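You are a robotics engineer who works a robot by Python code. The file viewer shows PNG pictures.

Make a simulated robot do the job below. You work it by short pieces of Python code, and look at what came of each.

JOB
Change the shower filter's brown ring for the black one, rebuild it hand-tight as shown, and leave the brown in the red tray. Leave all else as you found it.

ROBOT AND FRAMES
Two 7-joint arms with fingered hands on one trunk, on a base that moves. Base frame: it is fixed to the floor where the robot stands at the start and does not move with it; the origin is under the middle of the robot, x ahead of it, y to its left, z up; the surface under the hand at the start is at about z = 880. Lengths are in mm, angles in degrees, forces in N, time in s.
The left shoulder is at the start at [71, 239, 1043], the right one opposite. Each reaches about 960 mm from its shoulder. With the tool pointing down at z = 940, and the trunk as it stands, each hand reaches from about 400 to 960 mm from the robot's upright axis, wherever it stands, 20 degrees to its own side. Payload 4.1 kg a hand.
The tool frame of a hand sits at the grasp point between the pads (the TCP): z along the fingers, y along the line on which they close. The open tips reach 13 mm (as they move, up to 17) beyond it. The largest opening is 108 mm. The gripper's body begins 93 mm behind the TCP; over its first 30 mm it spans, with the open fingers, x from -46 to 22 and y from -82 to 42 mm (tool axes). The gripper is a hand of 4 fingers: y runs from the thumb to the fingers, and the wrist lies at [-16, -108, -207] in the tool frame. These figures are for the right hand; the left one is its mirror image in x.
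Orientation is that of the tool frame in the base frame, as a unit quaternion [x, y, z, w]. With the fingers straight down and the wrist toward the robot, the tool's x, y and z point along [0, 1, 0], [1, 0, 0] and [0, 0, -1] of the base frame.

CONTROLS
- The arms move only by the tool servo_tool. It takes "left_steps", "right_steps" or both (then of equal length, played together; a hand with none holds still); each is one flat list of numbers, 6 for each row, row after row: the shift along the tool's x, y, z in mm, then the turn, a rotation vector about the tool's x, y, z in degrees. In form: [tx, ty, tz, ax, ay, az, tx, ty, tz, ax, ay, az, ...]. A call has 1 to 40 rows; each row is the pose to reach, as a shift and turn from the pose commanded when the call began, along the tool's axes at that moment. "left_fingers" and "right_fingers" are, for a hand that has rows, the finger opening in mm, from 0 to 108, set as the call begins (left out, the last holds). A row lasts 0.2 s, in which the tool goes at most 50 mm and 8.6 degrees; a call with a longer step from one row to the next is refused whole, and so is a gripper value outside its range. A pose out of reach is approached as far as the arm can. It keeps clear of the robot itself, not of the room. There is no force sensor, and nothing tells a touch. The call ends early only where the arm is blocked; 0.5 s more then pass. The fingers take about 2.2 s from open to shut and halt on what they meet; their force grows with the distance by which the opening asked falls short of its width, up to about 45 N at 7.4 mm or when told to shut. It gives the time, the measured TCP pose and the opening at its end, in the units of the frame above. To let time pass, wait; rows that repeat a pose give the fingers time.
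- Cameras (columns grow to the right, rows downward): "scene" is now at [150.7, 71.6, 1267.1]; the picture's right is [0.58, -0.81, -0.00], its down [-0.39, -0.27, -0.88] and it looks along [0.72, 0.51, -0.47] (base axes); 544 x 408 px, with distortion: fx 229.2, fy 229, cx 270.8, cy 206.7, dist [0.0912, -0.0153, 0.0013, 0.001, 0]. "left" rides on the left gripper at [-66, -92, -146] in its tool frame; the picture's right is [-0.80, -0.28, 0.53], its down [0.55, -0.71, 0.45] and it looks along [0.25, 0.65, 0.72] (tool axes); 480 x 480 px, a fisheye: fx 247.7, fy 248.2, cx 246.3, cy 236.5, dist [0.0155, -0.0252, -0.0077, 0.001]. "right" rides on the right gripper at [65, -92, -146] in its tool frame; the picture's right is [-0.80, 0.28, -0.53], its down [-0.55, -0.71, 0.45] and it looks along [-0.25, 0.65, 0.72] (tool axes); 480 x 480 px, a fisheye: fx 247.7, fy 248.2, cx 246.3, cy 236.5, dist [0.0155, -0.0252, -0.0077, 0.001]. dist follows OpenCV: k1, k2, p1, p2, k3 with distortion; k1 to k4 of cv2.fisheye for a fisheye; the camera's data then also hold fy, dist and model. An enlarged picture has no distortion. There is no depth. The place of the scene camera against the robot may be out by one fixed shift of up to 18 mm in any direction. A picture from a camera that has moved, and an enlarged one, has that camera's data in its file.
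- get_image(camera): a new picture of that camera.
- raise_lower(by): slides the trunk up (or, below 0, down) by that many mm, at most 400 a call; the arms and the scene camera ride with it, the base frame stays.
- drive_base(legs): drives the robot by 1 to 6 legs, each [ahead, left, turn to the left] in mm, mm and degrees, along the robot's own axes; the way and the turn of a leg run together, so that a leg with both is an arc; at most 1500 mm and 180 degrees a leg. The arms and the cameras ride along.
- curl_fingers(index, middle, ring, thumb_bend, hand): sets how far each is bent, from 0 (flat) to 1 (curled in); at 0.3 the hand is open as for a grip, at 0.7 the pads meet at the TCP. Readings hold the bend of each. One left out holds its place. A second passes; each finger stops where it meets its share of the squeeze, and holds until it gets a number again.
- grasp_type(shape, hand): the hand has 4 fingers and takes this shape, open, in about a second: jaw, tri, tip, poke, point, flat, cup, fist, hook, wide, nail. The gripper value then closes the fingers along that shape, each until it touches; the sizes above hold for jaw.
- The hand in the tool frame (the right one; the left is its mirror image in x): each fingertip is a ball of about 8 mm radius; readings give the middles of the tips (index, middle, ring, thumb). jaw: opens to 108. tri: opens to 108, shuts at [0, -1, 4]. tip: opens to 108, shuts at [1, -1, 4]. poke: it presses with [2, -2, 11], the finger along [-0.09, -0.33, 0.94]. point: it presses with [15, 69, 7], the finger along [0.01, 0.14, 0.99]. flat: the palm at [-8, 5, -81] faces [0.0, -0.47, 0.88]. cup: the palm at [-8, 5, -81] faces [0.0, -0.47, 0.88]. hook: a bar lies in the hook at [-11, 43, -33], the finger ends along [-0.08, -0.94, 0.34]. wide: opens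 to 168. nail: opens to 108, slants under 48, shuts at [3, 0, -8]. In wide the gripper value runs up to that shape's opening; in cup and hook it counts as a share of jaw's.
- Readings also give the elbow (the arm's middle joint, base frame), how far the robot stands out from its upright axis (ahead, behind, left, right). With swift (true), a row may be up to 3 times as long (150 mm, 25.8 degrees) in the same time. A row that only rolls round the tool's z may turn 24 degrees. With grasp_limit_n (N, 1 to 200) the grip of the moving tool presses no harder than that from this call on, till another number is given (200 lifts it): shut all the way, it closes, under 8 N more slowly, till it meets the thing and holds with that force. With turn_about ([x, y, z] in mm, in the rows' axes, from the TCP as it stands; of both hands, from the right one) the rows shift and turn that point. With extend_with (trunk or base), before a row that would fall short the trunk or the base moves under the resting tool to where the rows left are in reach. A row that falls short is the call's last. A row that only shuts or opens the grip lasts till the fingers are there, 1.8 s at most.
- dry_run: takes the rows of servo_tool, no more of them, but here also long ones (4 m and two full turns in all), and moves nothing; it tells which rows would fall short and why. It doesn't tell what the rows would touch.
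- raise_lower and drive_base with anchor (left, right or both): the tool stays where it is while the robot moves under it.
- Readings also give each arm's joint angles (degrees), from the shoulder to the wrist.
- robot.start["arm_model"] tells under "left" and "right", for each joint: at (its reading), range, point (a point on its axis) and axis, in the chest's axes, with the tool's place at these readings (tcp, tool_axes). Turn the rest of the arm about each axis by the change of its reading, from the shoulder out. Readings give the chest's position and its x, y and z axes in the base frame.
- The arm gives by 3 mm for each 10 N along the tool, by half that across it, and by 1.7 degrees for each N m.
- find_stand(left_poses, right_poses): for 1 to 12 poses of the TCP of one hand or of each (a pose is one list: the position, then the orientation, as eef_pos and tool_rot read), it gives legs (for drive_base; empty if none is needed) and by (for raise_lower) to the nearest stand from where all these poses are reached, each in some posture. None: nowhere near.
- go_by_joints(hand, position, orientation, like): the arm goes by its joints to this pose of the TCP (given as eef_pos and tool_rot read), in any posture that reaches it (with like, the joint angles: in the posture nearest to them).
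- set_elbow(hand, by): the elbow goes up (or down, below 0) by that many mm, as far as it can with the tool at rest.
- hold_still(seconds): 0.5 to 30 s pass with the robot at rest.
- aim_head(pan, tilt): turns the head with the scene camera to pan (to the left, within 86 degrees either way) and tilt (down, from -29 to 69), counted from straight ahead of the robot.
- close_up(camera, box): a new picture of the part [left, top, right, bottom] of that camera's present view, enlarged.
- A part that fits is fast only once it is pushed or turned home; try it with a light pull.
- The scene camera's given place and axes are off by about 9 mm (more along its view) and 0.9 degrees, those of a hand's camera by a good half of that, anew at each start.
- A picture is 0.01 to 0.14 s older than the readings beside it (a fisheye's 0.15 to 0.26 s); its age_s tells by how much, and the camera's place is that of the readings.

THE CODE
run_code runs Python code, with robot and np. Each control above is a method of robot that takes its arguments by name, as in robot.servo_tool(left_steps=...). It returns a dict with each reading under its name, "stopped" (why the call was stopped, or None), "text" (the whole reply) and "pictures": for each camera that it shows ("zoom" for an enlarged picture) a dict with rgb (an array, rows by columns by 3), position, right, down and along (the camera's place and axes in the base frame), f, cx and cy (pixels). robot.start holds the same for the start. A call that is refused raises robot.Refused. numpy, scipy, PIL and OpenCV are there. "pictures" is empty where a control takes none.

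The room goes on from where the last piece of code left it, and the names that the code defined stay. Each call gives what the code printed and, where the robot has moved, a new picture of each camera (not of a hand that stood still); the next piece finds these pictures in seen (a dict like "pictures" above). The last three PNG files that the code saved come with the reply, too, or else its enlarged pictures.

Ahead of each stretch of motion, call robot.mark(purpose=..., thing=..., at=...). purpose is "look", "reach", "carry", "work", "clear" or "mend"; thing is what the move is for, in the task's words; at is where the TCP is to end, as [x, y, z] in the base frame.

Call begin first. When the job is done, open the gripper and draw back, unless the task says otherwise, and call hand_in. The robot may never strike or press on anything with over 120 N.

Request:
begin()

```text
The code runs in /workdir/runs/start0.
t: 0.0
left_eef_pos: [448.3, 514.3, 1074.3]
left_tool_rot: [0.708, 0.707, -0.001, 0.0]
left_grip_width: 107.5
left_shape: jaw
left_bend: [0.3, 0.3, 0.3, 0.3]
left_fingertips: [[-9.2, 61.0, 3.9], [10.0, 61.0, 3.6], [28.8, 62.1, -0.1], [7.0, -60.9, 1.8]]
left_joint angles: [3.6, 87.8, 41.2, 123.0, 91.9, -97.6, 32.5]
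left_elbow: [102.4, 622.1, 1051.8]
right_eef_pos: [607.3, 86.7, 1041.4]
right_tool_rot: [0.708, 0.706, -0.002, -0.001]
right_grip_width: 107.8
right_shape: jaw
right_bend: [0.3, 0.3, 0.3, 0.3]
right_fingertips: [[9.5, 61.0, 3.8], [-9.8, 61.7, 3.9], [-28.1, 62.3, -0.3], [-6.5, -60.5, 2.2]]
right_joint angles: [105.5, 30.8, -63.4, 83.2, -108.9, 94.5, -107.6]
right_elbow: [450.7, -258.3, 1199.8]
trunk travel left (down, up): [-550.0, 390.0]
robot x, y, heading: [-0.9, 1.2, -0.1]
stands out: [690.0, 289.0, 696.0, 324.0]
chest position: [4.6, 2.2, 1042.5]
chest axes: [[1.0, 0.0, -0.0034], [0.0, 1.0, -0.0023], [0.0034, 0.0023, 1.0]]
head pan, tilt: [35.5, 28.0]
at 0 s; pictures: scene, right, left
```

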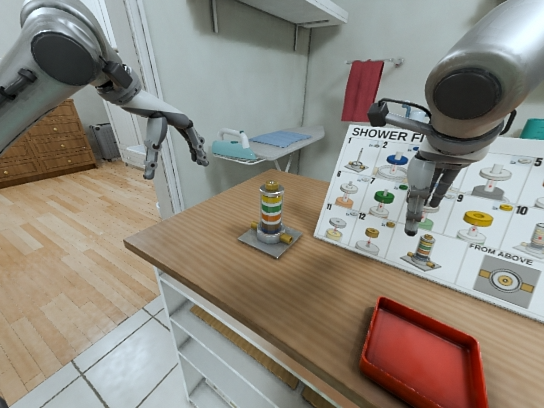

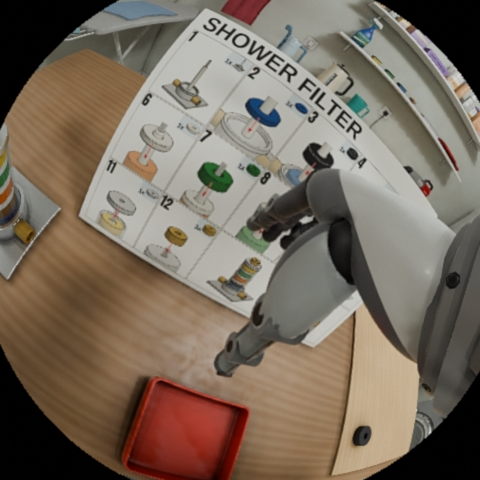

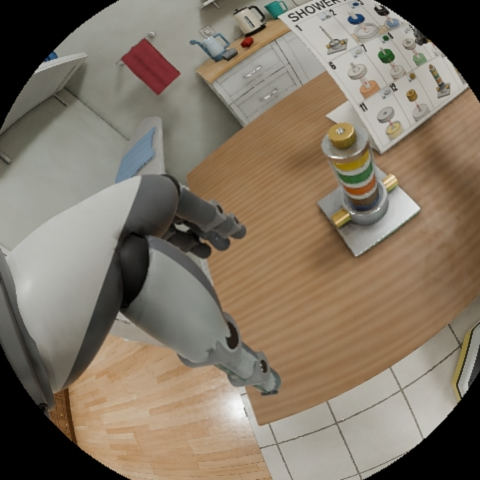

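```python
from PIL import Image
import os
print(robot.start.keys())
for k,v in robot.start['pictures'].items():
    print(k,{a:b for a,b in v.items() if a!='rgb'})
def save(p,name): Image.fromarray(p['rgb']).save(name)
z1=robot.close_up(camera='scene',box=[225,170,315,265])['pictures']['zoom']; save(z1,'z1.png')
z2=robot.close_up(camera='scene',box=[310,115,544,315])['pictures']['zoom']; save(z2,'z2.png')
z3=robot.close_up(camera='left',box=[300,110,430,260])['pictures']['zoom']; save(z3,'z3.png')
for z in (z1,z2,z3): print(z['rgb'].shape,{a:b for a,b in z.items() if a!='rgb'})
print(robot.start['arm_model'])
```

```text
dict_keys(['stopped', 'text', 't', 'left_eef_pos', 'left_tool_rot', 'left_grip_width', 'left_shape', 'left_bend', 'left_fingertips', 'left_joint angles', 'left_elbow', 'right_eef_pos', 'right_tool_rot', 'right_grip_width', 'right_shape', 'right_bend', 'right_fingertips', 'right_joint angles', 'right_elbow', 'trunk travel left (down, up)', 'robot x, y, heading', 'stands out', 'chest position', 'chest axes', 'head pan, tilt', 'pictures', 'arm_model'])
scene {'position': array([ 150.7,   71.6, 1267.1]), 'right': array([ 5.800e-01, -8.146e-01, -1.000e-04]), 'down': array([-0.3857, -0.2745, -0.8808]), 'along': array([ 0.7175,  0.5109, -0.4734]), 'f': 229.2, 'cx': 270.8, 'cy': 206.7, 'fy': 229.0, 'dist': array([ 0.0912, -0.0153,  0.0013,  0.001 ,  0.    ]), 'model': 'radial', 'age_s': 0.037}
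right {'position': array([ 516.7,  153.8, 1187.5]), 'right': array([ 0.2827, -0.7982,  0.5319]), 'down': array([-0.7069, -0.5482, -0.4469]), 'along': array([ 0.6483, -0.2497, -0.7193]), 'f': 247.7, 'cx': 246.3, 'cy': 236.5, 'fy': 248.2, 'dist': array([ 0.0155, -0.0252, -0.0077,  0.001 ]), 'model': 'fisheye', 'age_s': 0.203}
left {'position': array([ 357.6,  448. , 1220.9]), 'right': array([-0.2841, -0.7987, -0.5305]), 'down': array([-0.7065,  0.5484, -0.4474]), 'along': array([ 0.6483,  0.2477, -0.72  ]), 'f': 247.7, 'cx': 246.3, 'cy': 236.5, 'fy': 248.2, 'dist': array([ 0.0155, -0.0252, -0.0077,  0.001 ]), 'model': 'fisheye', 'age_s': 0.199}
(410, 544, 3) {'position': array([ 150.7,   71.6, 1267.1]), 'right': array([ 5.800e-01, -8.146e-01, -1.000e-04]), 'down': array([-0.3857, -0.2745, -0.8808]), 'along': array([ 0.7175,  0.5109, -0.4734]), 'f': 992.1, 'cx': 275.4, 'cy': 158.5, 'age_s': 0.037}
(410, 544, 3) {'position': array([ 150.7,   71.6, 1267.1]), 'right': array([ 5.800e-01, -8.146e-01, -1.000e-04]), 'down': array([-0.3857, -0.2745, -0.8808]), 'along': array([ 0.7175,  0.5109, -0.4734]), 'f': 478.0, 'cx': -2.0, 'cy': 188.5, 'age_s': 0.037}
(480, 480, 3) {'position': array([ 357.6,  448. , 1220.9]), 'right': array([-0.2841, -0.7987, -0.5305]), 'down': array([-0.7065,  0.5484, -0.4474]), 'along': array([ 0.6483,  0.2477, -0.72  ]), 'f': 570.2, 'cx': -123.7, 'cy': 412.9, 'age_s': 0.199}
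{'left': {'at': [3.6, 87.77, 41.19, 122.98, 91.93, -97.64, 32.53], 'range': [[-66.0, 170.0], [-23.0, 147.0], [-147.0, 147.0], [2.0, 144.0], [-164.0, 164.0], [-115.0, 115.0], [-172.0, 172.0]], 'point': [[66.4, 163.3, 0.9], [67.8, 236.9, 1.1], [70.2, 351.6, -3.0], [98.2, 619.8, 9.6], [172.7, 589.8, 85.2], [331.6, 524.6, 243.7], [365.0, 524.8, 200.0]], 'axis': [[0.001, -0.9547, -0.2977], [0.9978, -0.0187, 0.0634], [-0.021, -0.9991, 0.036], [0.7042, -0.0403, -0.7088], [-0.5839, 0.5351, -0.6106], [-0.4274, -0.842, -0.3292], [-0.6065, -0.003, 0.7951]], 'slides': [False, False, False, False, False, False, False], 'tcp': [441.0, 509.2, 37.3], 'tool_axes': [[-0.0001, 1.0, 0.0036], [1.0, 0.0001, 0.0059], [0.0059, 0.0036, -1.0]]}, 'right': {'at': [105.51, 30.82, -63.4, 83.21, -108.92, 94.47, -107.6], 'range': [[-66.0, 170.0], [-23.0, 147.0], [-147.0, 147.0], [2.0, 144.0], [-164.0, 164.0], [-115.0, 115.0], [-172.0, 172.0]], 'point': [[66.4, -168.0, 0.2], [87.3, -233.5, 26.4], [194.7, -250.6, 63.2], [448.0, -259.9, 155.9], [497.4, -167.9, 191.4], [491.2, 65.1, 209.5], [524.6, 65.2, 165.7]], 'axis': [[-0.001, -0.956, 0.2934], [0.2705, -0.2827, -0.9203], [0.9354, -0.1491, 0.3208], [-0.3439, -0.1715, 0.9232], [0.1926, 0.9494, 0.2481], [-0.7579, 0.3045, -0.5769], [0.6064, 0.0028, -0.7952]], 'slides': [False, False, False, False, False, False, False], 'tcp': [600.6, 82.0, 3.2], 'tool_axes': [[0.0001, 1.0, 0.0036], [1.0, -0.0001, 0.0058], [0.0058, 0.0036, -1.0]]}}
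at 0 s; pictures: z1.png, z2.png, z3.png
```

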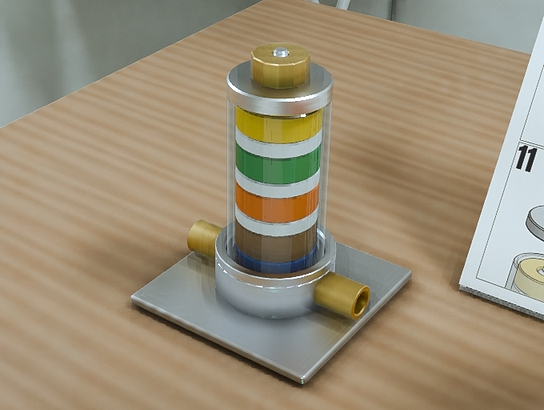

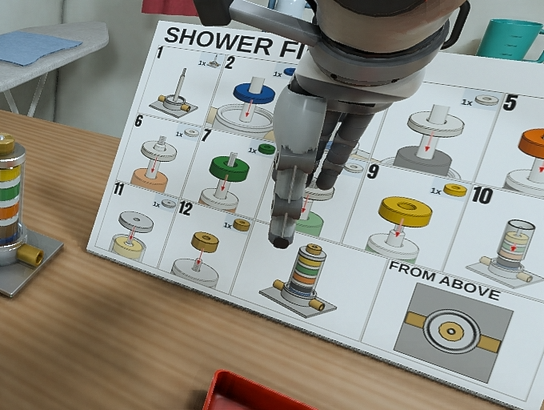

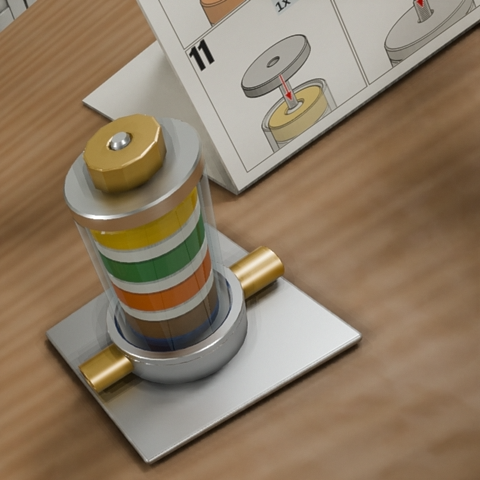

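```python
def zoom(cam,box,name=None,scale=1):
    z=robot.close_up(camera=cam,box=box)['pictures']['zoom']
    if name:
        im=Image.fromarray(z['rgb'])
        if scale!=1: im=im.resize((int(im.width*scale),int(im.height*scale)),Image.LANCZOS)
        im.save(name)
    return z
a=zoom('right',[140,30,290,180],'z1.png',1.8)
b=zoom('right',[240,80,380,220],'z2.png',1.8)
c=zoom('right',[80,110,280,310],'z3.png',1.8)
```

```text
at 0 s; pictures: z1.png, z2.png, z3.png
```

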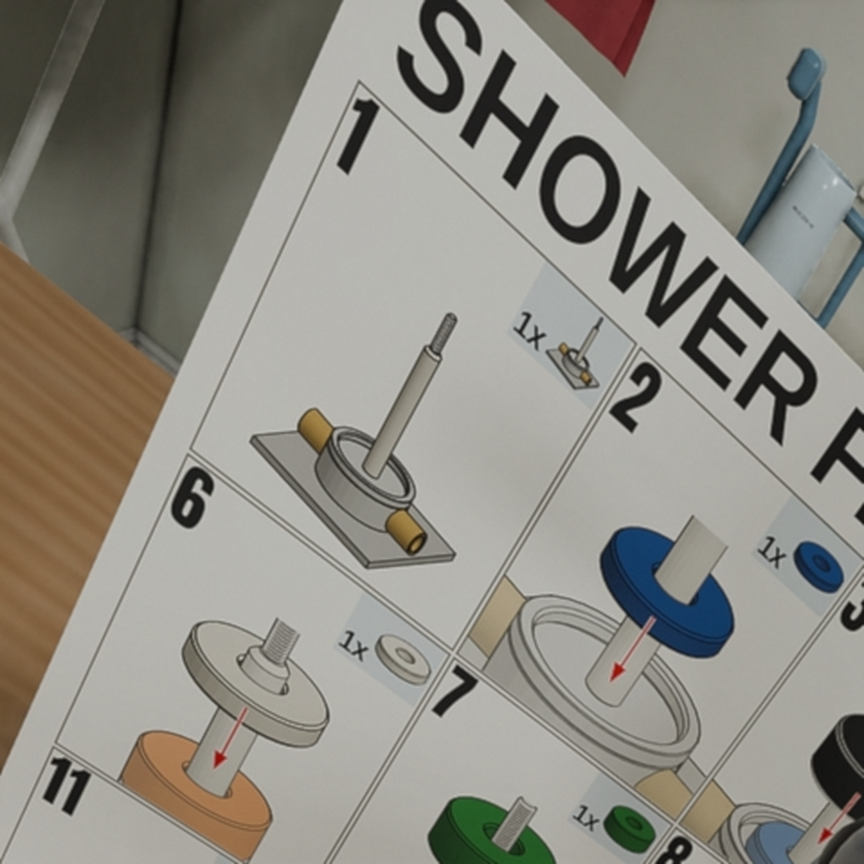

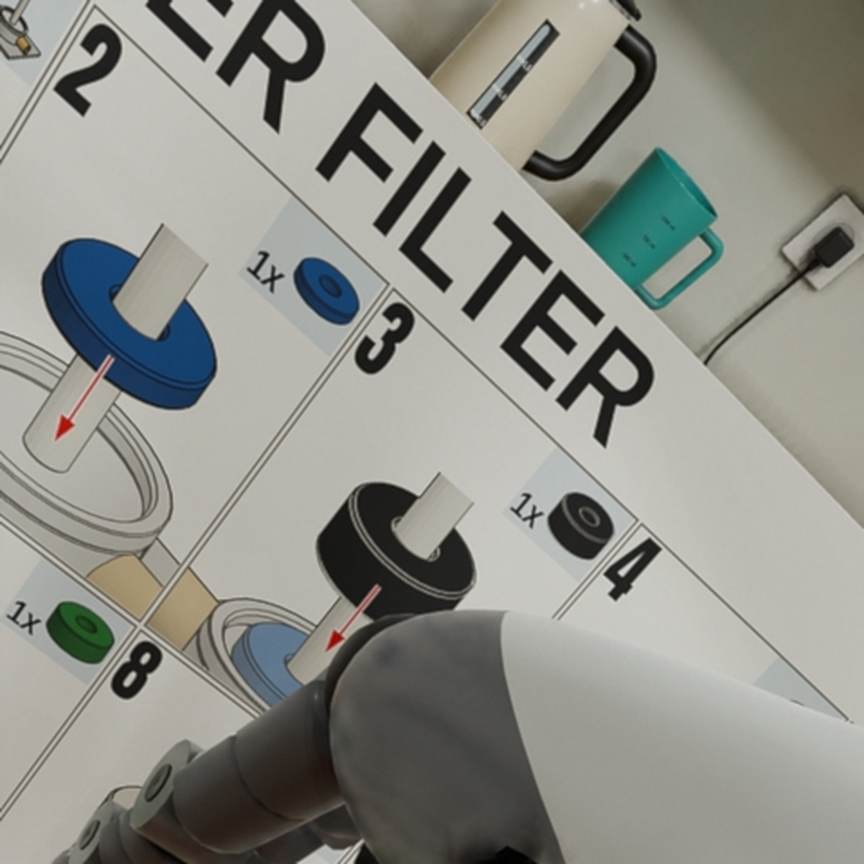

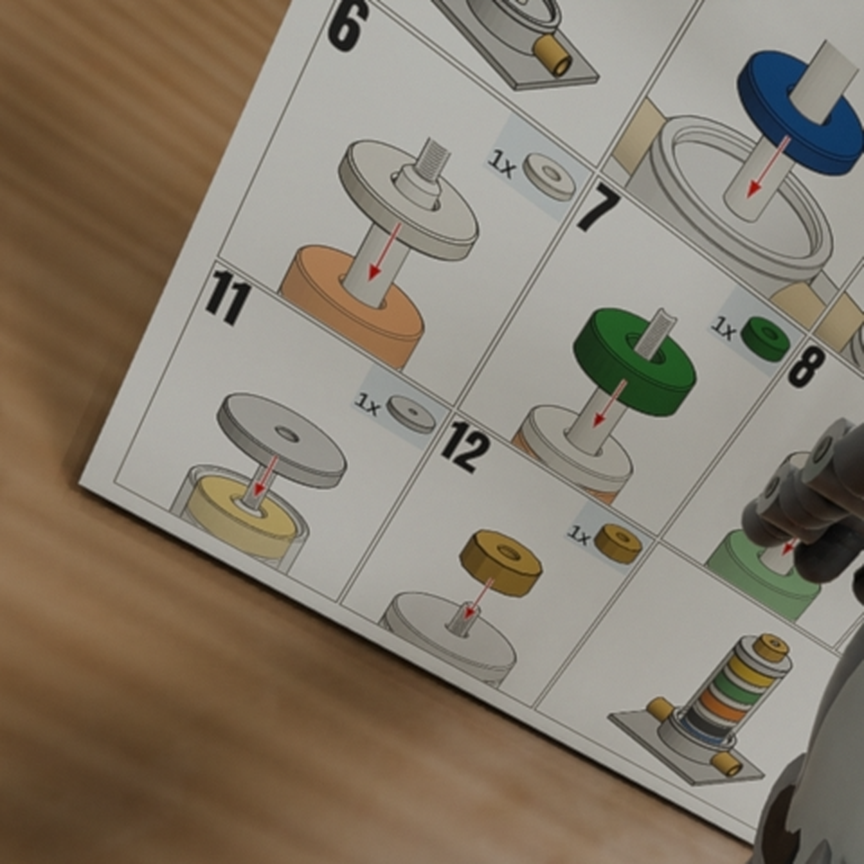

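```python
a=zoom('scene',[440,140,544,270],'z1.png',1.8)
b=zoom('scene',[395,225,450,280],'z2.png',1.8)
c=zoom('right',[320,390,410,480],'z3.png',1.5)
```

```text
at 0 s; pictures: z1.png, z2.png, z3.png
```

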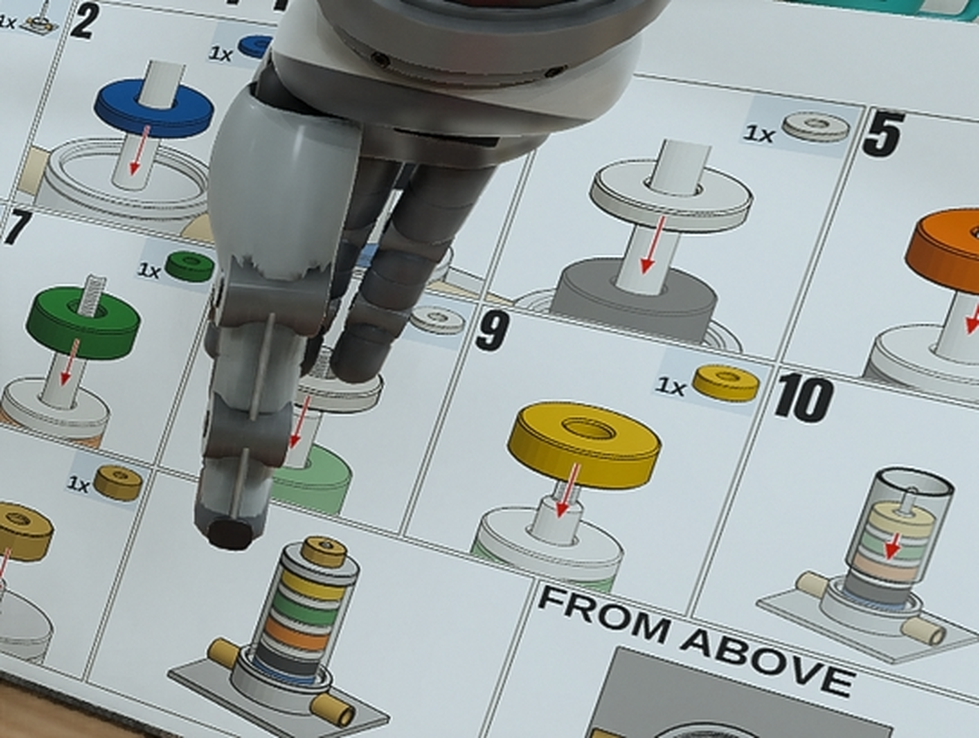

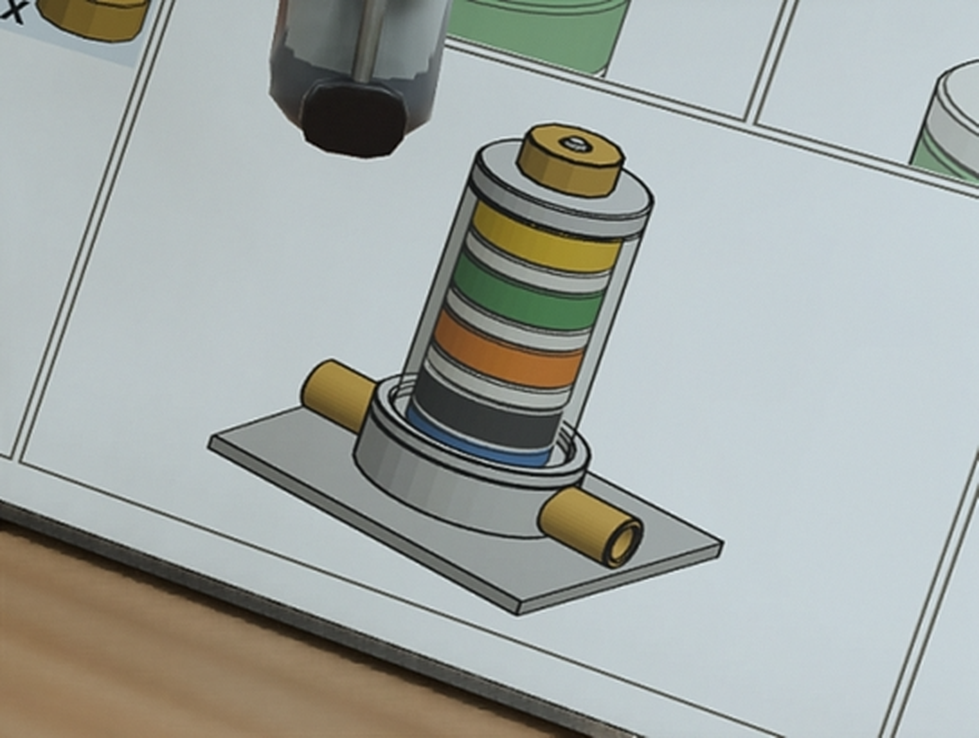

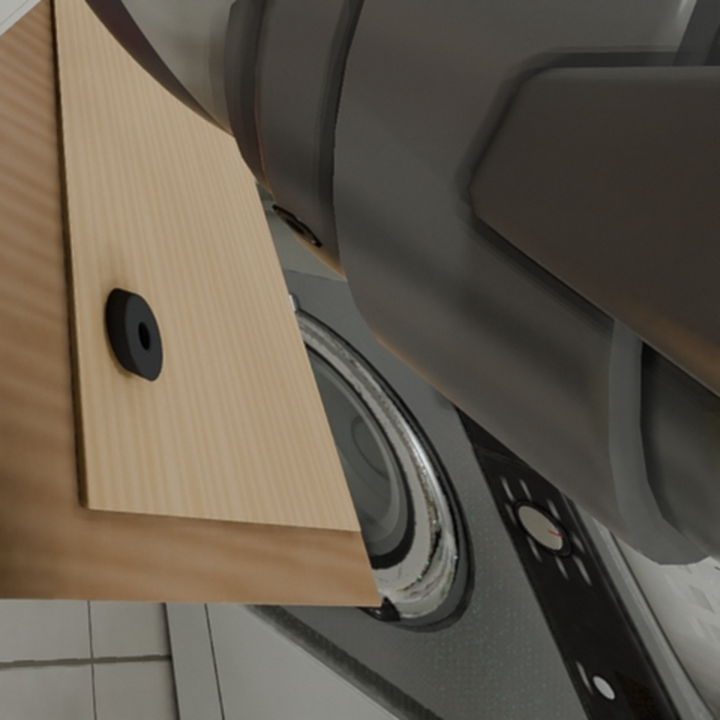

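```python
import cv2
from scipy.spatial.transform import Rotation as Rot
from scipy.optimize import least_squares
from PIL import ImageDraw
np.set_printoptions(precision=1,suppress=True,linewidth=160)
def camR(p): return np.array([p['right'],p['down'],p['along']],float).T
def ray(p,uv):
    u,v=uv
    if 'dist' in p and p.get('dist') is not None:
        K=np.array([[p['f'],0,p['cx']],[0,p['fy'],p['cy']],[0,0,1.]])
        pt=np.array([[[u,v]]],float)
        if p['model']=='fisheye': x,y=cv2.fisheye.undistortPoints(pt,K,np.array(p['dist'],float))[0,0]
        else: x,y=cv2.undistortPoints(pt,K,np.array(p['dist'],float))[0,0]
    else:
        x,y=(u-p['cx'])/p['f'],(v-p['cy'])/p['f']
    d=camR(p)@np.array([x,y,1.]); return d/np.linalg.norm(d)
def proj(p,X):
    X=np.atleast_2d(np.array(X,float))
    c=(X-p['position'])@np.linalg.inv(camR(p)).T
    if 'dist' in p and p.get('dist') is not None:
        K=np.array([[p['f'],0,p['cx']],[0,p['fy'],p['cy']],[0,0,1.]])
        if p['model']=='fisheye': r=cv2.fisheye.projectPoints(c[None],np.zeros(3),np.zeros(3),K,np.array(p['dist'],float))[0][0]
        else: r=cv2.projectPoints(c,np.zeros(3),np.zeros(3),K,np.array(p['dist'],float))[0][:,0]
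        return r
    return np.c_[p['cx']+p['f']*c[:,0]/c[:,2],p['cy']+p['f']*c[:,1]/c[:,2]]
def onz(p,uv,z):
    d=ray(p,uv); return p['position']+d*(z-p['position'][2])/d[2]
def tri(*obs):
    A=np.zeros((3,3));b=np.zeros(3)
    for p,uv in obs:
        d=ray(p,uv);M=np.eye(3)-np.outer(d,d);A+=M;b+=M@p['position']
    X=np.linalg.solve(A,b)
    res=[np.linalg.norm(np.cross(X-p['position'],ray(p,uv))) for p,uv in obs]
    return X,np.array(res)
def show(z,name,s=2,grid=True,marks=None,crop=None):
    im=Image.fromarray(z['rgb']);W,H=im.size
    x0,y0,x1,y1=crop if crop else (0,0,W,H)
    im=im.crop((x0,y0,x1,y1)).resize((int((x1-x0)*s),int((y1-y0)*s)),Image.BICUBIC)
    d=ImageDraw.Draw(im)
    T=lambda u,v:((u-x0+.5)*s-.5,(v-y0+.5)*s-.5)
    if marks:
        for m in marks:
            pts,col=m
            for u,v in proj(z,pts):
                a,b=T(u,v); d.ellipse([a-1,b-1,a+1,b+1],fill=col)
    im.save(name)
def circ(c,r,n=48):
    t=np.linspace(0,2*np.pi,n,endpoint=False)
    return np.c_[c[0]+r*np.cos(t),c[1]+r*np.sin(t),np.full(n,c[2])]
S0=robot.start['pictures']
zs=zoom('scene',[232,176,308,262]); show(zs,'z1.png',2)
zl=zoom('left',[312,118,424,256]); show(zl,'z2.png',2)
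zr=zoom('right',[0,120,70,285]); show(zr,'z3.png',2)
# rough
print(tri((z1,(281,53)),(z3,(120,142))))
for a,b in [((132,297),(151,458)),((303,377),(361,336)),((411,271),None)]:
    if b: print(tri((z1,a),(z3,b)))
print('black',onz(S0['right'],(362,435),895))
for uv in [(381,297),(478,340),(361,360)]: print('tray',onz(S0['scene'],uv,900))
for uv in [(153,377),(249,408),(122,460)]: print('tray',onz(S0['right'],uv,900))
for uv in [(123,240),(314,235),(544,320),(272,170),(360,405)]: print('tab',onz(S0['scene'],uv,880))
for uv in [(80,215),(313,347),(333,475),(360,305)]: print('tabR',onz(S0['right'],uv,880))
for uv in [(258,424),(187,176),(328,116),(382,153)]: print('tabL',onz(S0['left'],uv,880))
```

```text
(array([ 561.2,  364.3, 1055.7]), array([6.4, 6.4]))
(array([494.3, 420.1, 915. ]), array([1.1, 1.1]))
(array([501.4, 303.7, 905. ]), array([1., 1.]))
black [ 521.1 -324.9  895. ]
tray [531.8  84.  900. ]
tray [536.2 -52.  900. ]
tray [394.9  82.3 900. ]
tray [527.4  94.1 900. ]
tray [534.8 -35.7 900. ]
tray [411.2  90.7 900. ]
tab [346.2 707.8 880. ]
tab [669.  287.5 880. ]
tab [ 673.4 -148.7  880. ]
tab [1061.4  712.6  880. ]
tab [351.3  68.7 880. ]
tabR [655.8 277.7 880. ]
tabR [ 668.9 -143.2  880. ]
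tabR [ 426.7 -284.3  880. ]
tabR [ 819.1 -277.6  880. ]
tabL [347.4 656.6 880. ]
tabL [1002.5  668.8  880. ]
tabL [829.2 270.  880. ]
tabL [644.7 264.4 880. ]
at 0 s; pictures: z1.png, z2.png, z3.png
```

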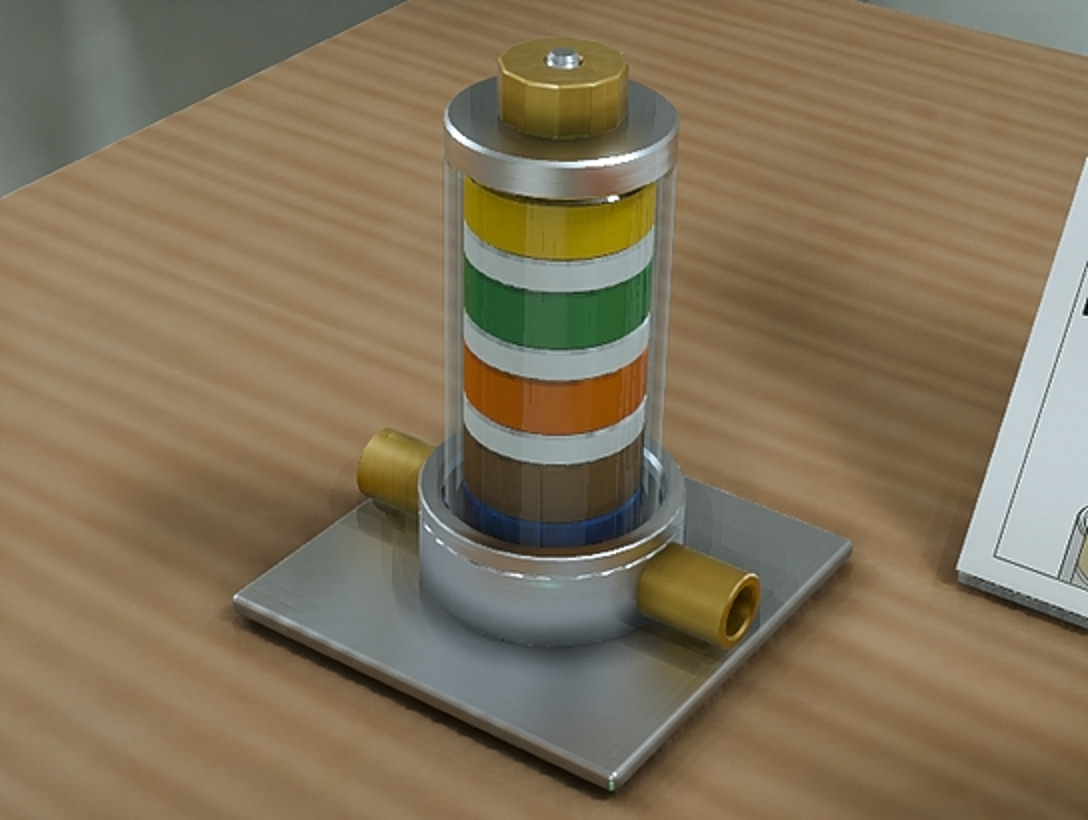

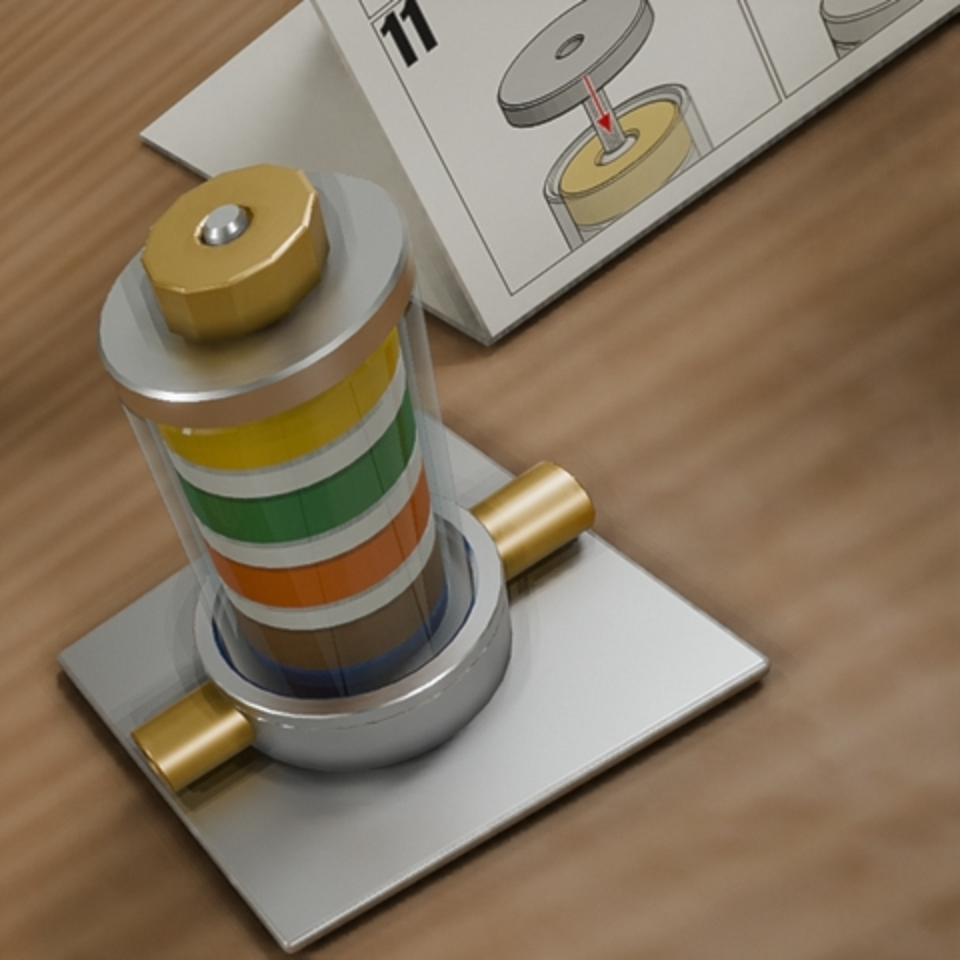

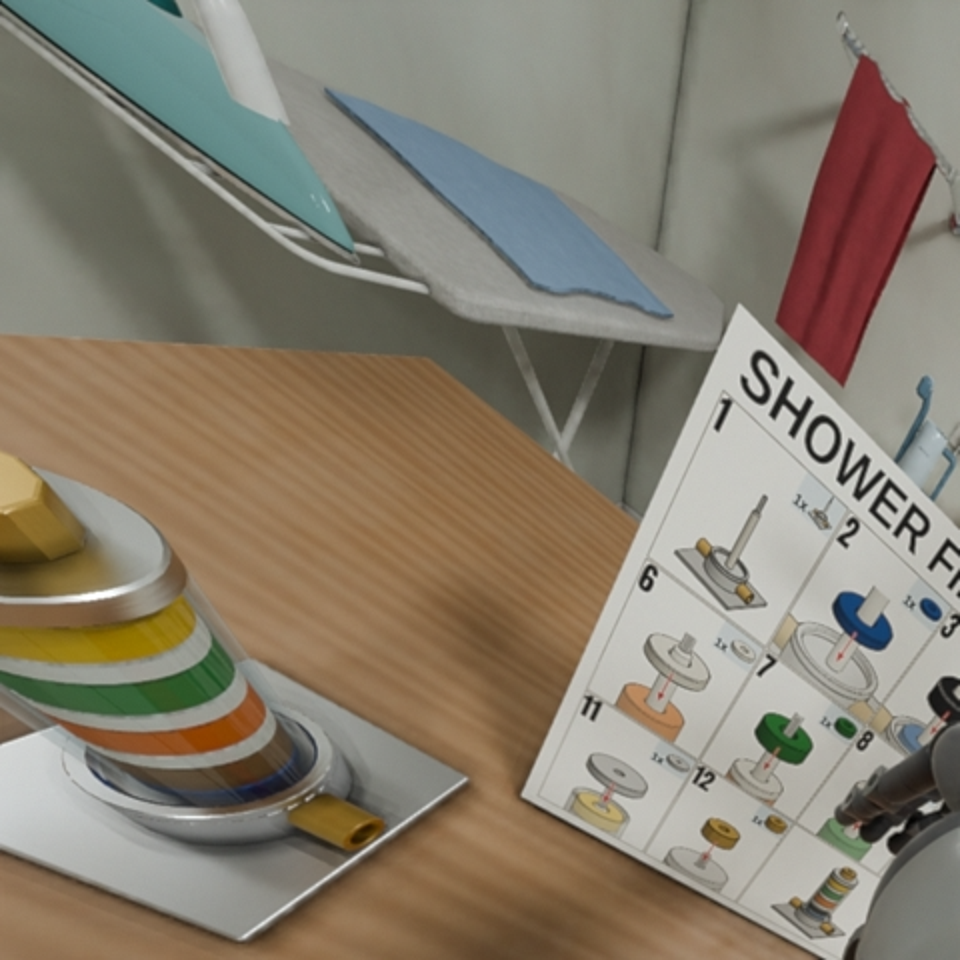

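```python
h=lambda u,v:((u+.5)/2-.5,(v+.5)/2-.5)
obs={'A':[('s',zs,h(236,599)),('l',zl,h(289,947))],
'B':[('s',zs,h(612,781)),('l',zl,h(766,661)),('r',zr,h(243,937))],
'C':[('s',zs,h(851,542)),('r',zr,h(466,779))],
'D':[('l',zl,h(60,658))],
'S':[('s',zs,h(959,571)),('l',zl,h(489,339)),('r',zr,h(523,795))],
'T':[('s',zs,h(563,52)),('l',zl,h(224,217))],
'tc':[('s',S0['scene'],(123.5,240)),('l',S0['left'],(258,424))],
'tr1':[('s',S0['scene'],(381,297)),('r',S0['right'],(153,377))],
'tr2':[('s',S0['scene'],(478,340)),('r',S0['right'],(249,408))],
'S2':[('s',S0['scene'],(349,123)),('r',S0['right'],(206,9))],
}
def adj(p,c):
    q=dict(p);R=camR(p);R2=R@Rot.from_rotvec(np.radians(c[3:])).as_matrix()
    q['position']=p['position']+R@c[:3];q['right'],q['down'],q['along']=R2.T;return q
def unpack(x):
    cams={'s':x[0:6],'l':x[6:12],'r':x[12:18]}
    cx,cy,zp,th,a,b,zt=x[18:25]
    u=np.array([np.cos(th),np.sin(th),0]);v=np.array([-np.sin(th),np.cos(th),0]);c=np.array([cx,cy,zp])
    P={'A':c-a*u+b*v,'B':c-a*u-b*v,'C':c+a*u-b*v,'D':c+a*u+b*v,'T':np.array([cx,cy,zt])}
    for i,k in enumerate(['S','tc','tr1','tr2','S2']): P[k]=x[25+3*i:28+3*i]
    return cams,P
def res(x):
    cams,P=unpack(x);r=[]
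    for k,l in obs.items():
        for c,p,uv in l:
            r+=list((proj(adj(p,cams[c]),P[k])[0]-uv)/(1.0 if 'dist' not in p else 1.5))
    r+=list(x[0:3]/10)+list(x[3:6]/.6)+list(x[6:9]/3)+list(x[9:12]/.35)+list(x[12:15]/3)+list(x[15:18]/.35)
    r+=[(P['tc'][2]-(x[20]-5))/1,(P['S'][2]-(x[20]-5+3))/1.5,(x[20]-885)/8]
    return np.array(r)
x0=np.r_[np.zeros(18),560,360,886,0,60,60,1030,660,280,883,346,690,880,530,90,900,530,-40,900,760,270,1100]
s=least_squares(res,x0);cams0,P0=unpack(s.x)
print(s.cost,cams0);print(s.x[18:25],np.degrees(s.x[21]));print(P0);print(res(s.x))
```

```text
17.97351030359804 {'s': array([ 3.4,  9.4, 26. , -0.7,  0.3, -0.9]), 'l': array([-2.3,  0.8,  4.3,  0.1, -0.7,  0.2]), 'r': array([ 4.4,  3.3, -5.1, -0.2, -0. , -0.3])}
[ 577.1  365.4  881.8    0.    61.8   62.  1038.5] 0.7984330764690506
{'A': array([514.4, 426.5, 881.8]), 'B': array([516.1, 302.5, 881.8]), 'C': array([639.8, 304.2, 881.8]), 'D': array([638. , 428.2, 881.8]), 'T': array([ 577.1,  365.4, 1038.5]), 'S': array([649.7, 274.7, 879.1]), 'tc': array([351. , 665.3, 876.6]), 'tr1': array([522.3,  87.2, 902.9]), 'tr2': array([529.9, -42.5, 903.8]), 'S2': array([ 829. ,  291.4, 1140.6])}
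[-0.1  0.4  0.1 -0.7  1.  -0.5 -0.2  0.7 -0.5  0.4  0.1  0.5  0.8 -0.4 -0.4 -0.   0.1 -0.1 -0.1 -0.2 -0.4  0.3 -0.8 -0.2  0.3  0.1  0.1 -1.   0.3  0.3 -1.2
  0.   0.8  0.1 -0.3  0.1  0.3  0.  -0.   0.6  0.1 -0.3  0.3  0.9  2.6 -1.1  0.6 -1.6 -0.8  0.3  1.4  0.1 -2.1  0.5  1.5  1.1 -1.7 -0.5 -0.1 -0.9 -0.2 -0.4
 -0.4]
at 0 s; pictures: none, as the robot has not moved
```

```python
zsA=adj(zs,cams0['s']);zlA=adj(zl,cams0['l']);zrA=adj(zr,cams0['r'])
C=P0['T'][:2]
# radius from silhouettes, height from front edge
def rad_from_edge(p,uv):
    d=ray(p,uv);o=p['position'];n=np.array([-d[1],d[0]]);n/=np.linalg.norm(n)
    t=((C-o[:2])@d[:2])/(d[:2]@d[:2])
    return round(abs((C-o[:2])@n),1),round(o[2]+t*d[2],1)
def z_front(p,uv,r):
    d=ray(p,uv);o=p['position'];a=d[:2]@d[:2];b=2*(o[:2]-C)@d[:2];c=(o[:2]-C)@(o[:2]-C)-r*r
    t=(-b-np.sqrt(b*b-4*a*c))/2/a;return round(o[2]+t*d[2],1)
for n,l,r in [('nut',(498,70),(629,75)),('cap',(444,125),(680,130)),('tube',(443,300),(671,300)),('ring',(463,290),(652,290)),('cup',(419,510),(686,510)),('rod',(546,60),(580,60))]:
    print(n,rad_from_edge(zsA,h(*l)),rad_from_edge(zsA,h(*r)))
for n,uv,r in [('nut top',(562,87),17),('nut bot',(562,138),17),('cap top',(560,165),31),('cap bot',(560,199),31),('yel top',(560,205),26),('yel bot',(558,260),26),('w bot',(558,292),26),('green bot',(556,350),26),('w bot',(556,380),26),('or bot',(555,435),26),('w bot',(554,464),26),('brown bot',(553,522),26),('cup top',(552,563),38),('cup bot',(550,646),38)]:
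    print(n,z_front(zsA,h(*uv),r))
r=robot.dry_run(left_steps=[0,0,0,0,0,10]);print(r['text'])
```

```text
nut (np.float64(15.5), np.float64(1033.4)) (np.float64(16.8), np.float64(1032.9))
cap (np.float64(28.9), np.float64(1018.8)) (np.float64(30.0), np.float64(1018.8))
tube (np.float64(29.5), np.float64(968.9)) (np.float64(29.9), np.float64(970.3))
ring (np.float64(24.3), np.float64(971.7)) (np.float64(24.8), np.float64(972.9))
cup (np.float64(36.6), np.float64(903.3)) (np.float64(36.8), np.float64(905.2))
rod (np.float64(3.7), np.float64(1036.2)) (np.float64(4.6), np.float64(1036.4))
nut top 1036.4
nut bot 1023.0
cap top 1022.5
cap bot 1013.5
yel top 1009.4
yel bot 994.3
w bot 985.4
green bot 968.8
w bot 960.0
or bot 943.5
w bot 934.6
brown bot 916.5
cup top 912.0
cup bot 885.1
every row is in reach
left fingertips at the last pose, as now bent (base frame): [[506.0, 494.0, 1072.0], [509.0, 512.0, 1072.0], [513.0, 530.0, 1076.0], [388.0, 530.0, 1074.0]]
at 0 s; pictures: scene
```

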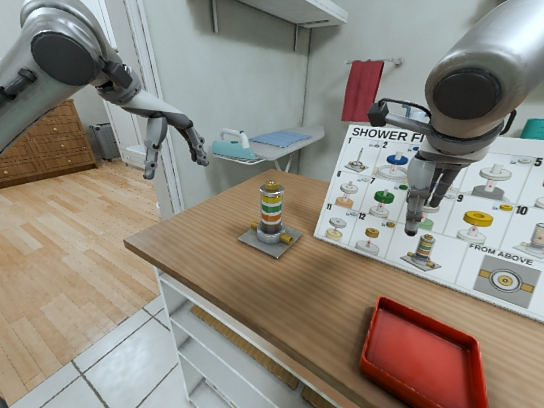

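```python
AM=robot.start['arm_model']
ST=dict(robot.start)
def chestT(st=None):
    st=st or ST
    return np.array(st['chest position'],float),np.array(st['chest axes'],float).T
def fk(hand,q,st=None,full=False):
    m=AM[hand];R=np.eye(3);t=np.zeros(3);pts=[];axs=[]
    for i in range(7):
        a=np.array(m['axis'][i]);a=a/np.linalg.norm(a);p=np.array(m['point'][i])
        pts.append(R@p+t);axs.append(R@a)
        Ri=Rot.from_rotvec(a*np.radians(q[i]-m['at'][i])).as_matrix()
        t=R@(p-Ri@p)+t;R=R@Ri
    cp,cR=chestT(st)
    P=cp+cR@(R@np.array(m['tcp'])+t);RR=cR@R@np.array(m['tool_axes']).T
    if full: return P,RR,np.array([cp+cR@p for p in pts]),np.array([cR@a for a in axs])
    return P,RR
def ik(hand,P,R,q0,st=None,w=0.02):
    rg=np.array(AM[hand]['range']);q0=np.clip(q0,rg[:,0]+3.1,rg[:,1]-3.1)
    def f(q):
        p,r=fk(hand,q,st)
        return np.r_[p-P,3*np.degrees(Rot.from_matrix(r@R.T).as_rotvec()),w*(q-q0)]
    s=least_squares(f,q0,bounds=(rg[:,0]+3,rg[:,1]-3))
    return s.x,np.linalg.norm(s.fun[:6])
RD=np.array([[0,1,0],[1,0,0],[0,0,-1.]]).T
def Rdown(yaw,ty=0,tx=0):
    return Rot.from_euler('z',yaw,degrees=True).as_matrix()@RD@Rot.from_euler('y',ty,degrees=True).as_matrix()@Rot.from_euler('x',tx,degrees=True).as_matrix()
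print(fk('left',ST['left_joint angles']))
for sgn in (1,-1):
    q=np.array(ST['left_joint angles'])
    for yaw in range(0,sgn*220,sgn*20):
        q,e=ik('left',np.array([577,365,1036.]),Rdown(yaw),q)
        print(yaw,q,round(e,1),fk('left',q,full=True)[2][3])
```

```text
(array([ 445.8,  511.4, 1077.4]), array([[ 0.,  1.,  0.],
       [ 1., -0.,  0.],
       [ 0.,  0., -1.]]))
0 [  49.    66.6   -6.9  124.1   70.  -108.    48.1] 0.0 [298.4 554.1 999.7]
20 [  55.2   71.   -18.8  126.2   66.4 -112.    70.2] 0.0 [ 298.4  558.  1036.9]
40 [  70.7   78.5  -41.8  126.3   71.  -112.    94.7] 0.0 [ 290.4  559.2 1110.3]
60 [  93.2   80.3  -70.1  123.7   79.6 -112.   117.4] 0.0 [ 291.7  539.2 1182.5]
80 [ 110.7   76.4  -92.   118.    90.9 -112.   136.6] 0.0 [ 300.6  506.1 1237.7]
100 [ 120.2   70.5 -105.3  110.   103.2 -112.   152.4] 0.0 [ 312.8  470.1 1274. ]
120 [ 124.8   64.8 -114.2  100.7  115.7 -112.   165.6] 0.0 [ 325.4  436.9 1295.6]
140 [ 135.4   52.4 -138.7   89.4  135.6 -102.9  169. ] 0.0 [ 331.3  359.2 1343.7]
160 [ 131.3   47.5 -144.    74.1  148.8 -109.5  169. ] 25.9 [ 359.5  337.  1325.9]
180 [ 127.7   49.1 -144.    66.1  155.4 -112.   169. ] 67.8 [ 368.5  352.5 1308.1]
200 [ 125.2   51.9 -144.    61.4  161.  -112.   169. ] 115.0 [ 369.5  373.3 1294.6]
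0 [  49.    66.6   -6.9  124.1   70.  -108.    48.1] 0.0 [298.4 554.1 999.7]
-20 [  46.8   65.1   -0.8  119.7   79.  -103.5   27.7] 0.0 [295.7 553.6 987.4]
-40 [  47.5   62.8    2.8  113.3   89.  -104.     7.8] 0.0 [305.  545.9 980.9]
-60 [  50.5   60.1    4.   105.3   98.2 -108.7  -10.6] 0.0 [323.3 532.5 981.6]
-80 [  55.1   61.2   -1.    96.7  108.8 -112.   -28.5] 0.0 [ 333.1  529.1 1004.2]
-100 [  63.5   67.   -17.1   87.9  121.9 -112.   -49.4] 0.0 [ 331.4  534.8 1056.4]
-120 [  80.3   72.3  -46.6   80.2  135.2 -112.   -74.6] 0.0 [ 330.7  526.7 1130.9]
-140 [ 105.2   70.7  -88.4   74.2  147.3 -112.  -105. ] 0.1 [ 336.   487.3 1218.7]
-160 [ 122.2   61.  -121.6   71.1  154.8 -112.  -136.2] 0.1 [ 347.8  421.5 1284.2]
-180 [ 127.2   55.4 -131.2   74.1  151.3 -112.  -157.8] 0.0 [ 352.3  385.9 1306.9]
-200 [ 127.2   57.8 -125.4   82.9  139.3 -112.  -169. ] 3.4 [ 344.3  397.6 1307.6]
at 0 s; pictures: none, as the robot has not moved
```

```python
from scipy.spatial.transform import Slerp
from scipy.ndimage import gaussian_filter1d
LOG=[]
def upd(r):
    for k,v in r.items():
        if k not in('pictures','text'): ST[k]=v
    return r
def pose(hand): return np.array(ST[hand+'_eef_pos'],float),Rot.from_quat(ST[hand+'_tool_rot']).as_matrix()
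def dense(wps,blend=0):
    Ps=[];Qs=[]
    for (p0,r0),(p1,r1) in zip(wps[:-1],wps[1:]):
        p0=np.array(p0,float);p1=np.array(p1,float)
        rv=Rot.from_matrix(r0.T@r1).as_rotvec()
        n=max(1,int(np.ceil(max(np.linalg.norm(p1-p0),np.degrees(np.linalg.norm(rv))*3))))
        for t in np.arange(n)/n:
            Ps.append(p0+t*(p1-p0));Qs.append(Rot.from_matrix(r0@Rot.from_rotvec(t*rv).as_matrix()).as_quat())
    Ps.append(np.array(wps[-1][0],float));Qs.append(Rot.from_matrix(wps[-1][1]).as_quat())
    Ps=np.array(Ps);Qs=np.array(Qs)
    for i in range(1,len(Qs)):
        if Qs[i]@Qs[i-1]<0: Qs[i]*=-1
    if blend and len(Ps)>3:
        A=np.c_[Ps,Qs];k=min(len(A)-1,int(3*blend))
        B=np.r_[2*A[0]-A[k:0:-1],A,2*A[-1]-A[-2:-k-2:-1]]
        B=gaussian_filter1d(B,min(blend,k/3),axis=0,mode='nearest',truncate=3)[k:k+len(A)]
        B[0]=A[0];B[-1]=A[-1];Ps,Qs=B[:,:3],B[:,3:]
    return Ps,Rot.from_quat(Qs)
def timed(Ps,Rs,v,w,n=None,ease=True):
    dp=np.linalg.norm(np.diff(Ps,axis=0),axis=1);da=np.degrees((Rs[:-1].inv()*Rs[1:]).magnitude())
    vv=np.array([v(p) for p in Ps[1:]]) if callable(v) else v
    s=np.r_[0,np.cumsum(np.maximum(np.maximum(dp/vv,da/w),1e-9))];L=s[-1]
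    def prof(n):
        k=np.arange(n);wt=np.minimum(1,np.minimum((k+1)/2.5,(n-k)/2.5)) if ease else np.ones(n);return wt
    if n is None:
        n=1
        while prof(n).sum()<L: n+=1
    wt=prof(n);ss=np.clip(np.cumsum(wt)/wt.sum()*L,0,L)
    return np.array([np.interp(ss,s,Ps[:,i]) for i in range(3)]).T,Slerp(s,Rs)(ss)
def torows(P0,R0,Ps,Rs):
    return np.c_[(Ps-P0)@R0,np.degrees((Rot.from_matrix(R0).inv()*Rs).as_rotvec())]
def plan(hand,wps,v=42,w=8,blend=12,n=None,ease=True):
    P0,R0=pose(hand);Ps,Rs=dense([(P0,R0)]+list(wps),blend)
    Ps,Rs=timed(Ps,Rs,v,w,n,ease);return torows(P0,R0,Ps,Rs)
def flat(rows): return [round(float(x),3) for x in np.ravel(rows)]
def state(hand):
    P,R=pose(hand);e=Rot.from_matrix(R@RD.T).as_euler('ZYX',degrees=True)
    print(hand,'t',ST['t'],'P',P,'ypr',e,'w',ST[hand+'_grip_width'],'q',np.array(ST[hand+'_joint angles']),'tips',ST[hand+'_fingertips'])
def servo(**kw):
    r=upd(robot.servo_tool(**kw))
    if r['stopped']: print('STOPPED',r['stopped'])
    return r
def move(hand,wps,fingers=None,limit=None,hold=0,**kw):
    rows=plan(hand,wps,**kw)
    if hold: rows=np.r_[rows,np.repeat(rows[-1:],hold,0)]
    a={hand+'_steps':flat(rows)}
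    if fingers is not None: a[hand+'_fingers']=fingers
    if limit is not None: a['grasp_limit_n']=limit
    r=servo(**a);state(hand);return r
def dry(hand,wps,**kw):
    rows=plan(hand,wps,**kw);r=robot.dry_run(**{hand+'_steps':flat(rows)});print(len(rows),r['text'])
N0=np.array([577,365,1036.])
dry('left',[(N0+[0,0,50],Rdown(-110))])
dry('left',[(N0+[0,0,50],Rdown(-110)),(N0,Rdown(-110)),(N0,Rdown(-20)),(N0,Rdown(70))],w=15,blend=0)
print(robot.start['text'])
```

```text
16 every row is in reach
left fingertips at the last pose, as now bent (base frame): [[547.0, 310.0, 1084.0], [565.0, 303.0, 1084.0], [581.0, 296.0, 1088.0], [603.0, 419.0, 1086.0]]
23 every row is in reach
left fingertips at the last pose, as now bent (base frame): [[605.0, 418.0, 1034.0], [588.0, 425.0, 1034.0], [571.0, 432.0, 1038.0], [549.0, 309.0, 1036.0]]
t: 0.0
left_eef_pos: [448.3, 514.3, 1074.3]
left_tool_rot: [0.708, 0.707, -0.001, 0.0]
left_grip_width: 107.5
left_shape: jaw
left_bend: [0.3, 0.3, 0.3, 0.3]
left_fingertips: [[-9.2, 61.0, 3.9], [10.0, 61.0, 3.6], [28.8, 62.1, -0.1], [7.0, -60.9, 1.8]]
left_joint angles: [3.6, 87.8, 41.2, 123.0, 91.9, -97.6, 32.5]
left_elbow: [102.4, 622.1, 1051.8]
right_eef_pos: [607.3, 86.7, 1041.4]
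right_tool_rot: [0.708, 0.706, -0.002, -0.001]
right_grip_width: 107.8
right_shape: jaw
right_bend: [0.3, 0.3, 0.3, 0.3]
right_fingertips: [[9.5, 61.0, 3.8], [-9.8, 61.7, 3.9], [-28.1, 62.3, -0.3], [-6.5, -60.5, 2.2]]
right_joint angles: [105.5, 30.8, -63.4, 83.2, -108.9, 94.5, -107.6]
right_elbow: [450.7, -258.3, 1199.8]
trunk travel left (down, up): [-550.0, 390.0]
robot x, y, heading: [-0.9, 1.2, -0.1]
stands out: [690.0, 289.0, 696.0, 324.0]
chest position: [4.6, 2.2, 1042.5]
chest axes: [[1.0, 0.0, -0.0034], [0.0, 1.0, -0.0023], [0.0034, 0.0023, 1.0]]
head pan, tilt: [35.5, 28.0]
at 0 s; pictures: scene
```

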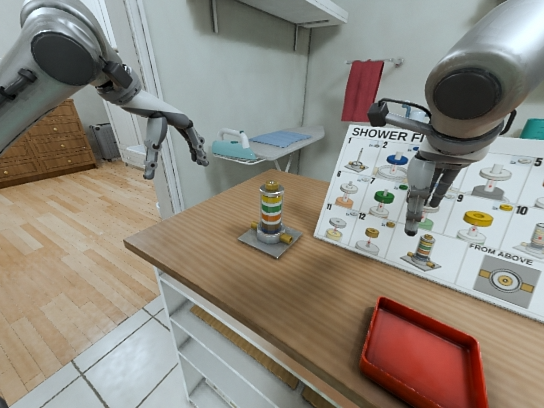

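```python
robot.mark(purpose='reach',thing='brass nut',at=[577,365,1080])
upd(robot.grasp_type(shape='tri',hand='left'))
r=move('left',[(np.array([520,430,1088.]),Rdown(-60)),(np.array([577,365,1080.]),Rdown(-110))],fingers=56)
V=[]  # stored views
def keep(r): V.append((dict(ST),r['pictures']))
keep(r);print(r['pictures'].keys())
uv=proj(r['pictures']['left'],[577,365,1000])[0];print(uv)
zl1=zoom('left',[int(uv[0]-110),int(uv[1]-110),int(uv[0]+110),int(uv[1]+110)]);show(zl1,'z1.png',2)
zs1=zoom('scene',[215,120,330,265]);show(zs1,'z2.png',2)
```

```text
left t 5.4 P [ 574.4  364.  1081.5] ypr [-109.9    0.1   -0. ] w 56.3 q [  78.1   71.1  -33.6   80.8  132.1 -114.   -59.5] tips [[-9.1, 35.8, 4.9], [9.6, 36.5, 3.9], [27.0, -7.4, -60.1], [4.1, -36.3, 3.7]]
dict_keys([])
Traceback (most recent call last):
  File "code9", line 8, in <module>
    uv=proj(r['pictures']['left'],[577,365,1000])[0];print(uv)
            ~~~~~~~~~~~~~^^^^^^^^
KeyError: 'left'
at 5 s; pictures: scene, left
```

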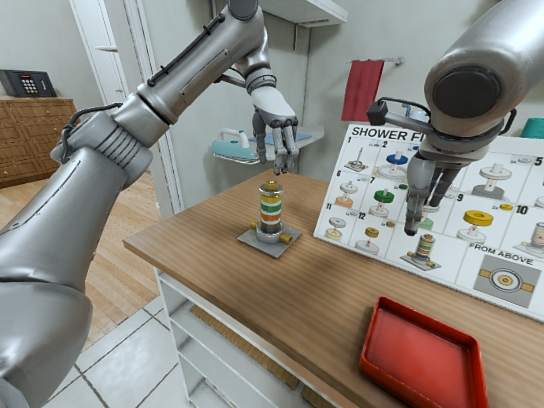

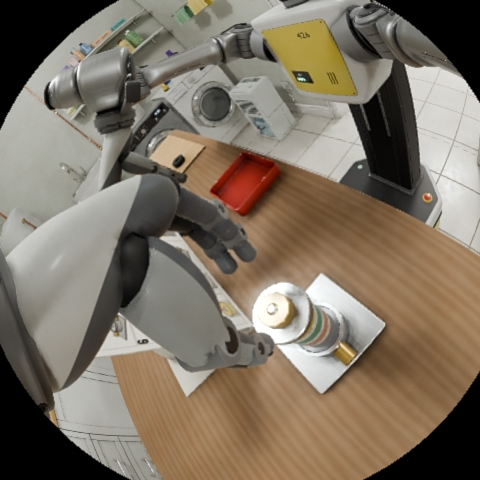

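```python
V=[(dict(ST),seen)]
print({a:b for a,b in seen['left'].items() if a!='rgb'})
zl1=zoom('left',[245,265,395,400]);show(zl1,'z1.png',2)
zs1=zoom('scene',[225,120,320,265]);show(zs1,'z2.png',2)
zl1b=zoom('left',[200,200,310,370]);show(zl1b,'z3.png',2)
print(ST['chest position'],ST['robot x, y, heading'],seen['scene']['position'])
```

```text
{'position': array([ 544.5,  473. , 1227.5]), 'right': array([-0.7,  0.5, -0.5]), 'down': array([ 0.8,  0.5, -0.4]), 'along': array([ 0. , -0.7, -0.7]), 'f': 247.7, 'cx': 246.3, 'cy': 236.5, 'fy': 248.2, 'dist': array([ 0., -0., -0.,  0.]), 'model': 'fisheye', 'age_s': 0.195}
[3.8, 2.6, 1043.3] [-0.9, 1.2, -0.1] [ 152.1   71.  1266.3]
at 5 s; pictures: z1.png, z2.png, z3.png
```

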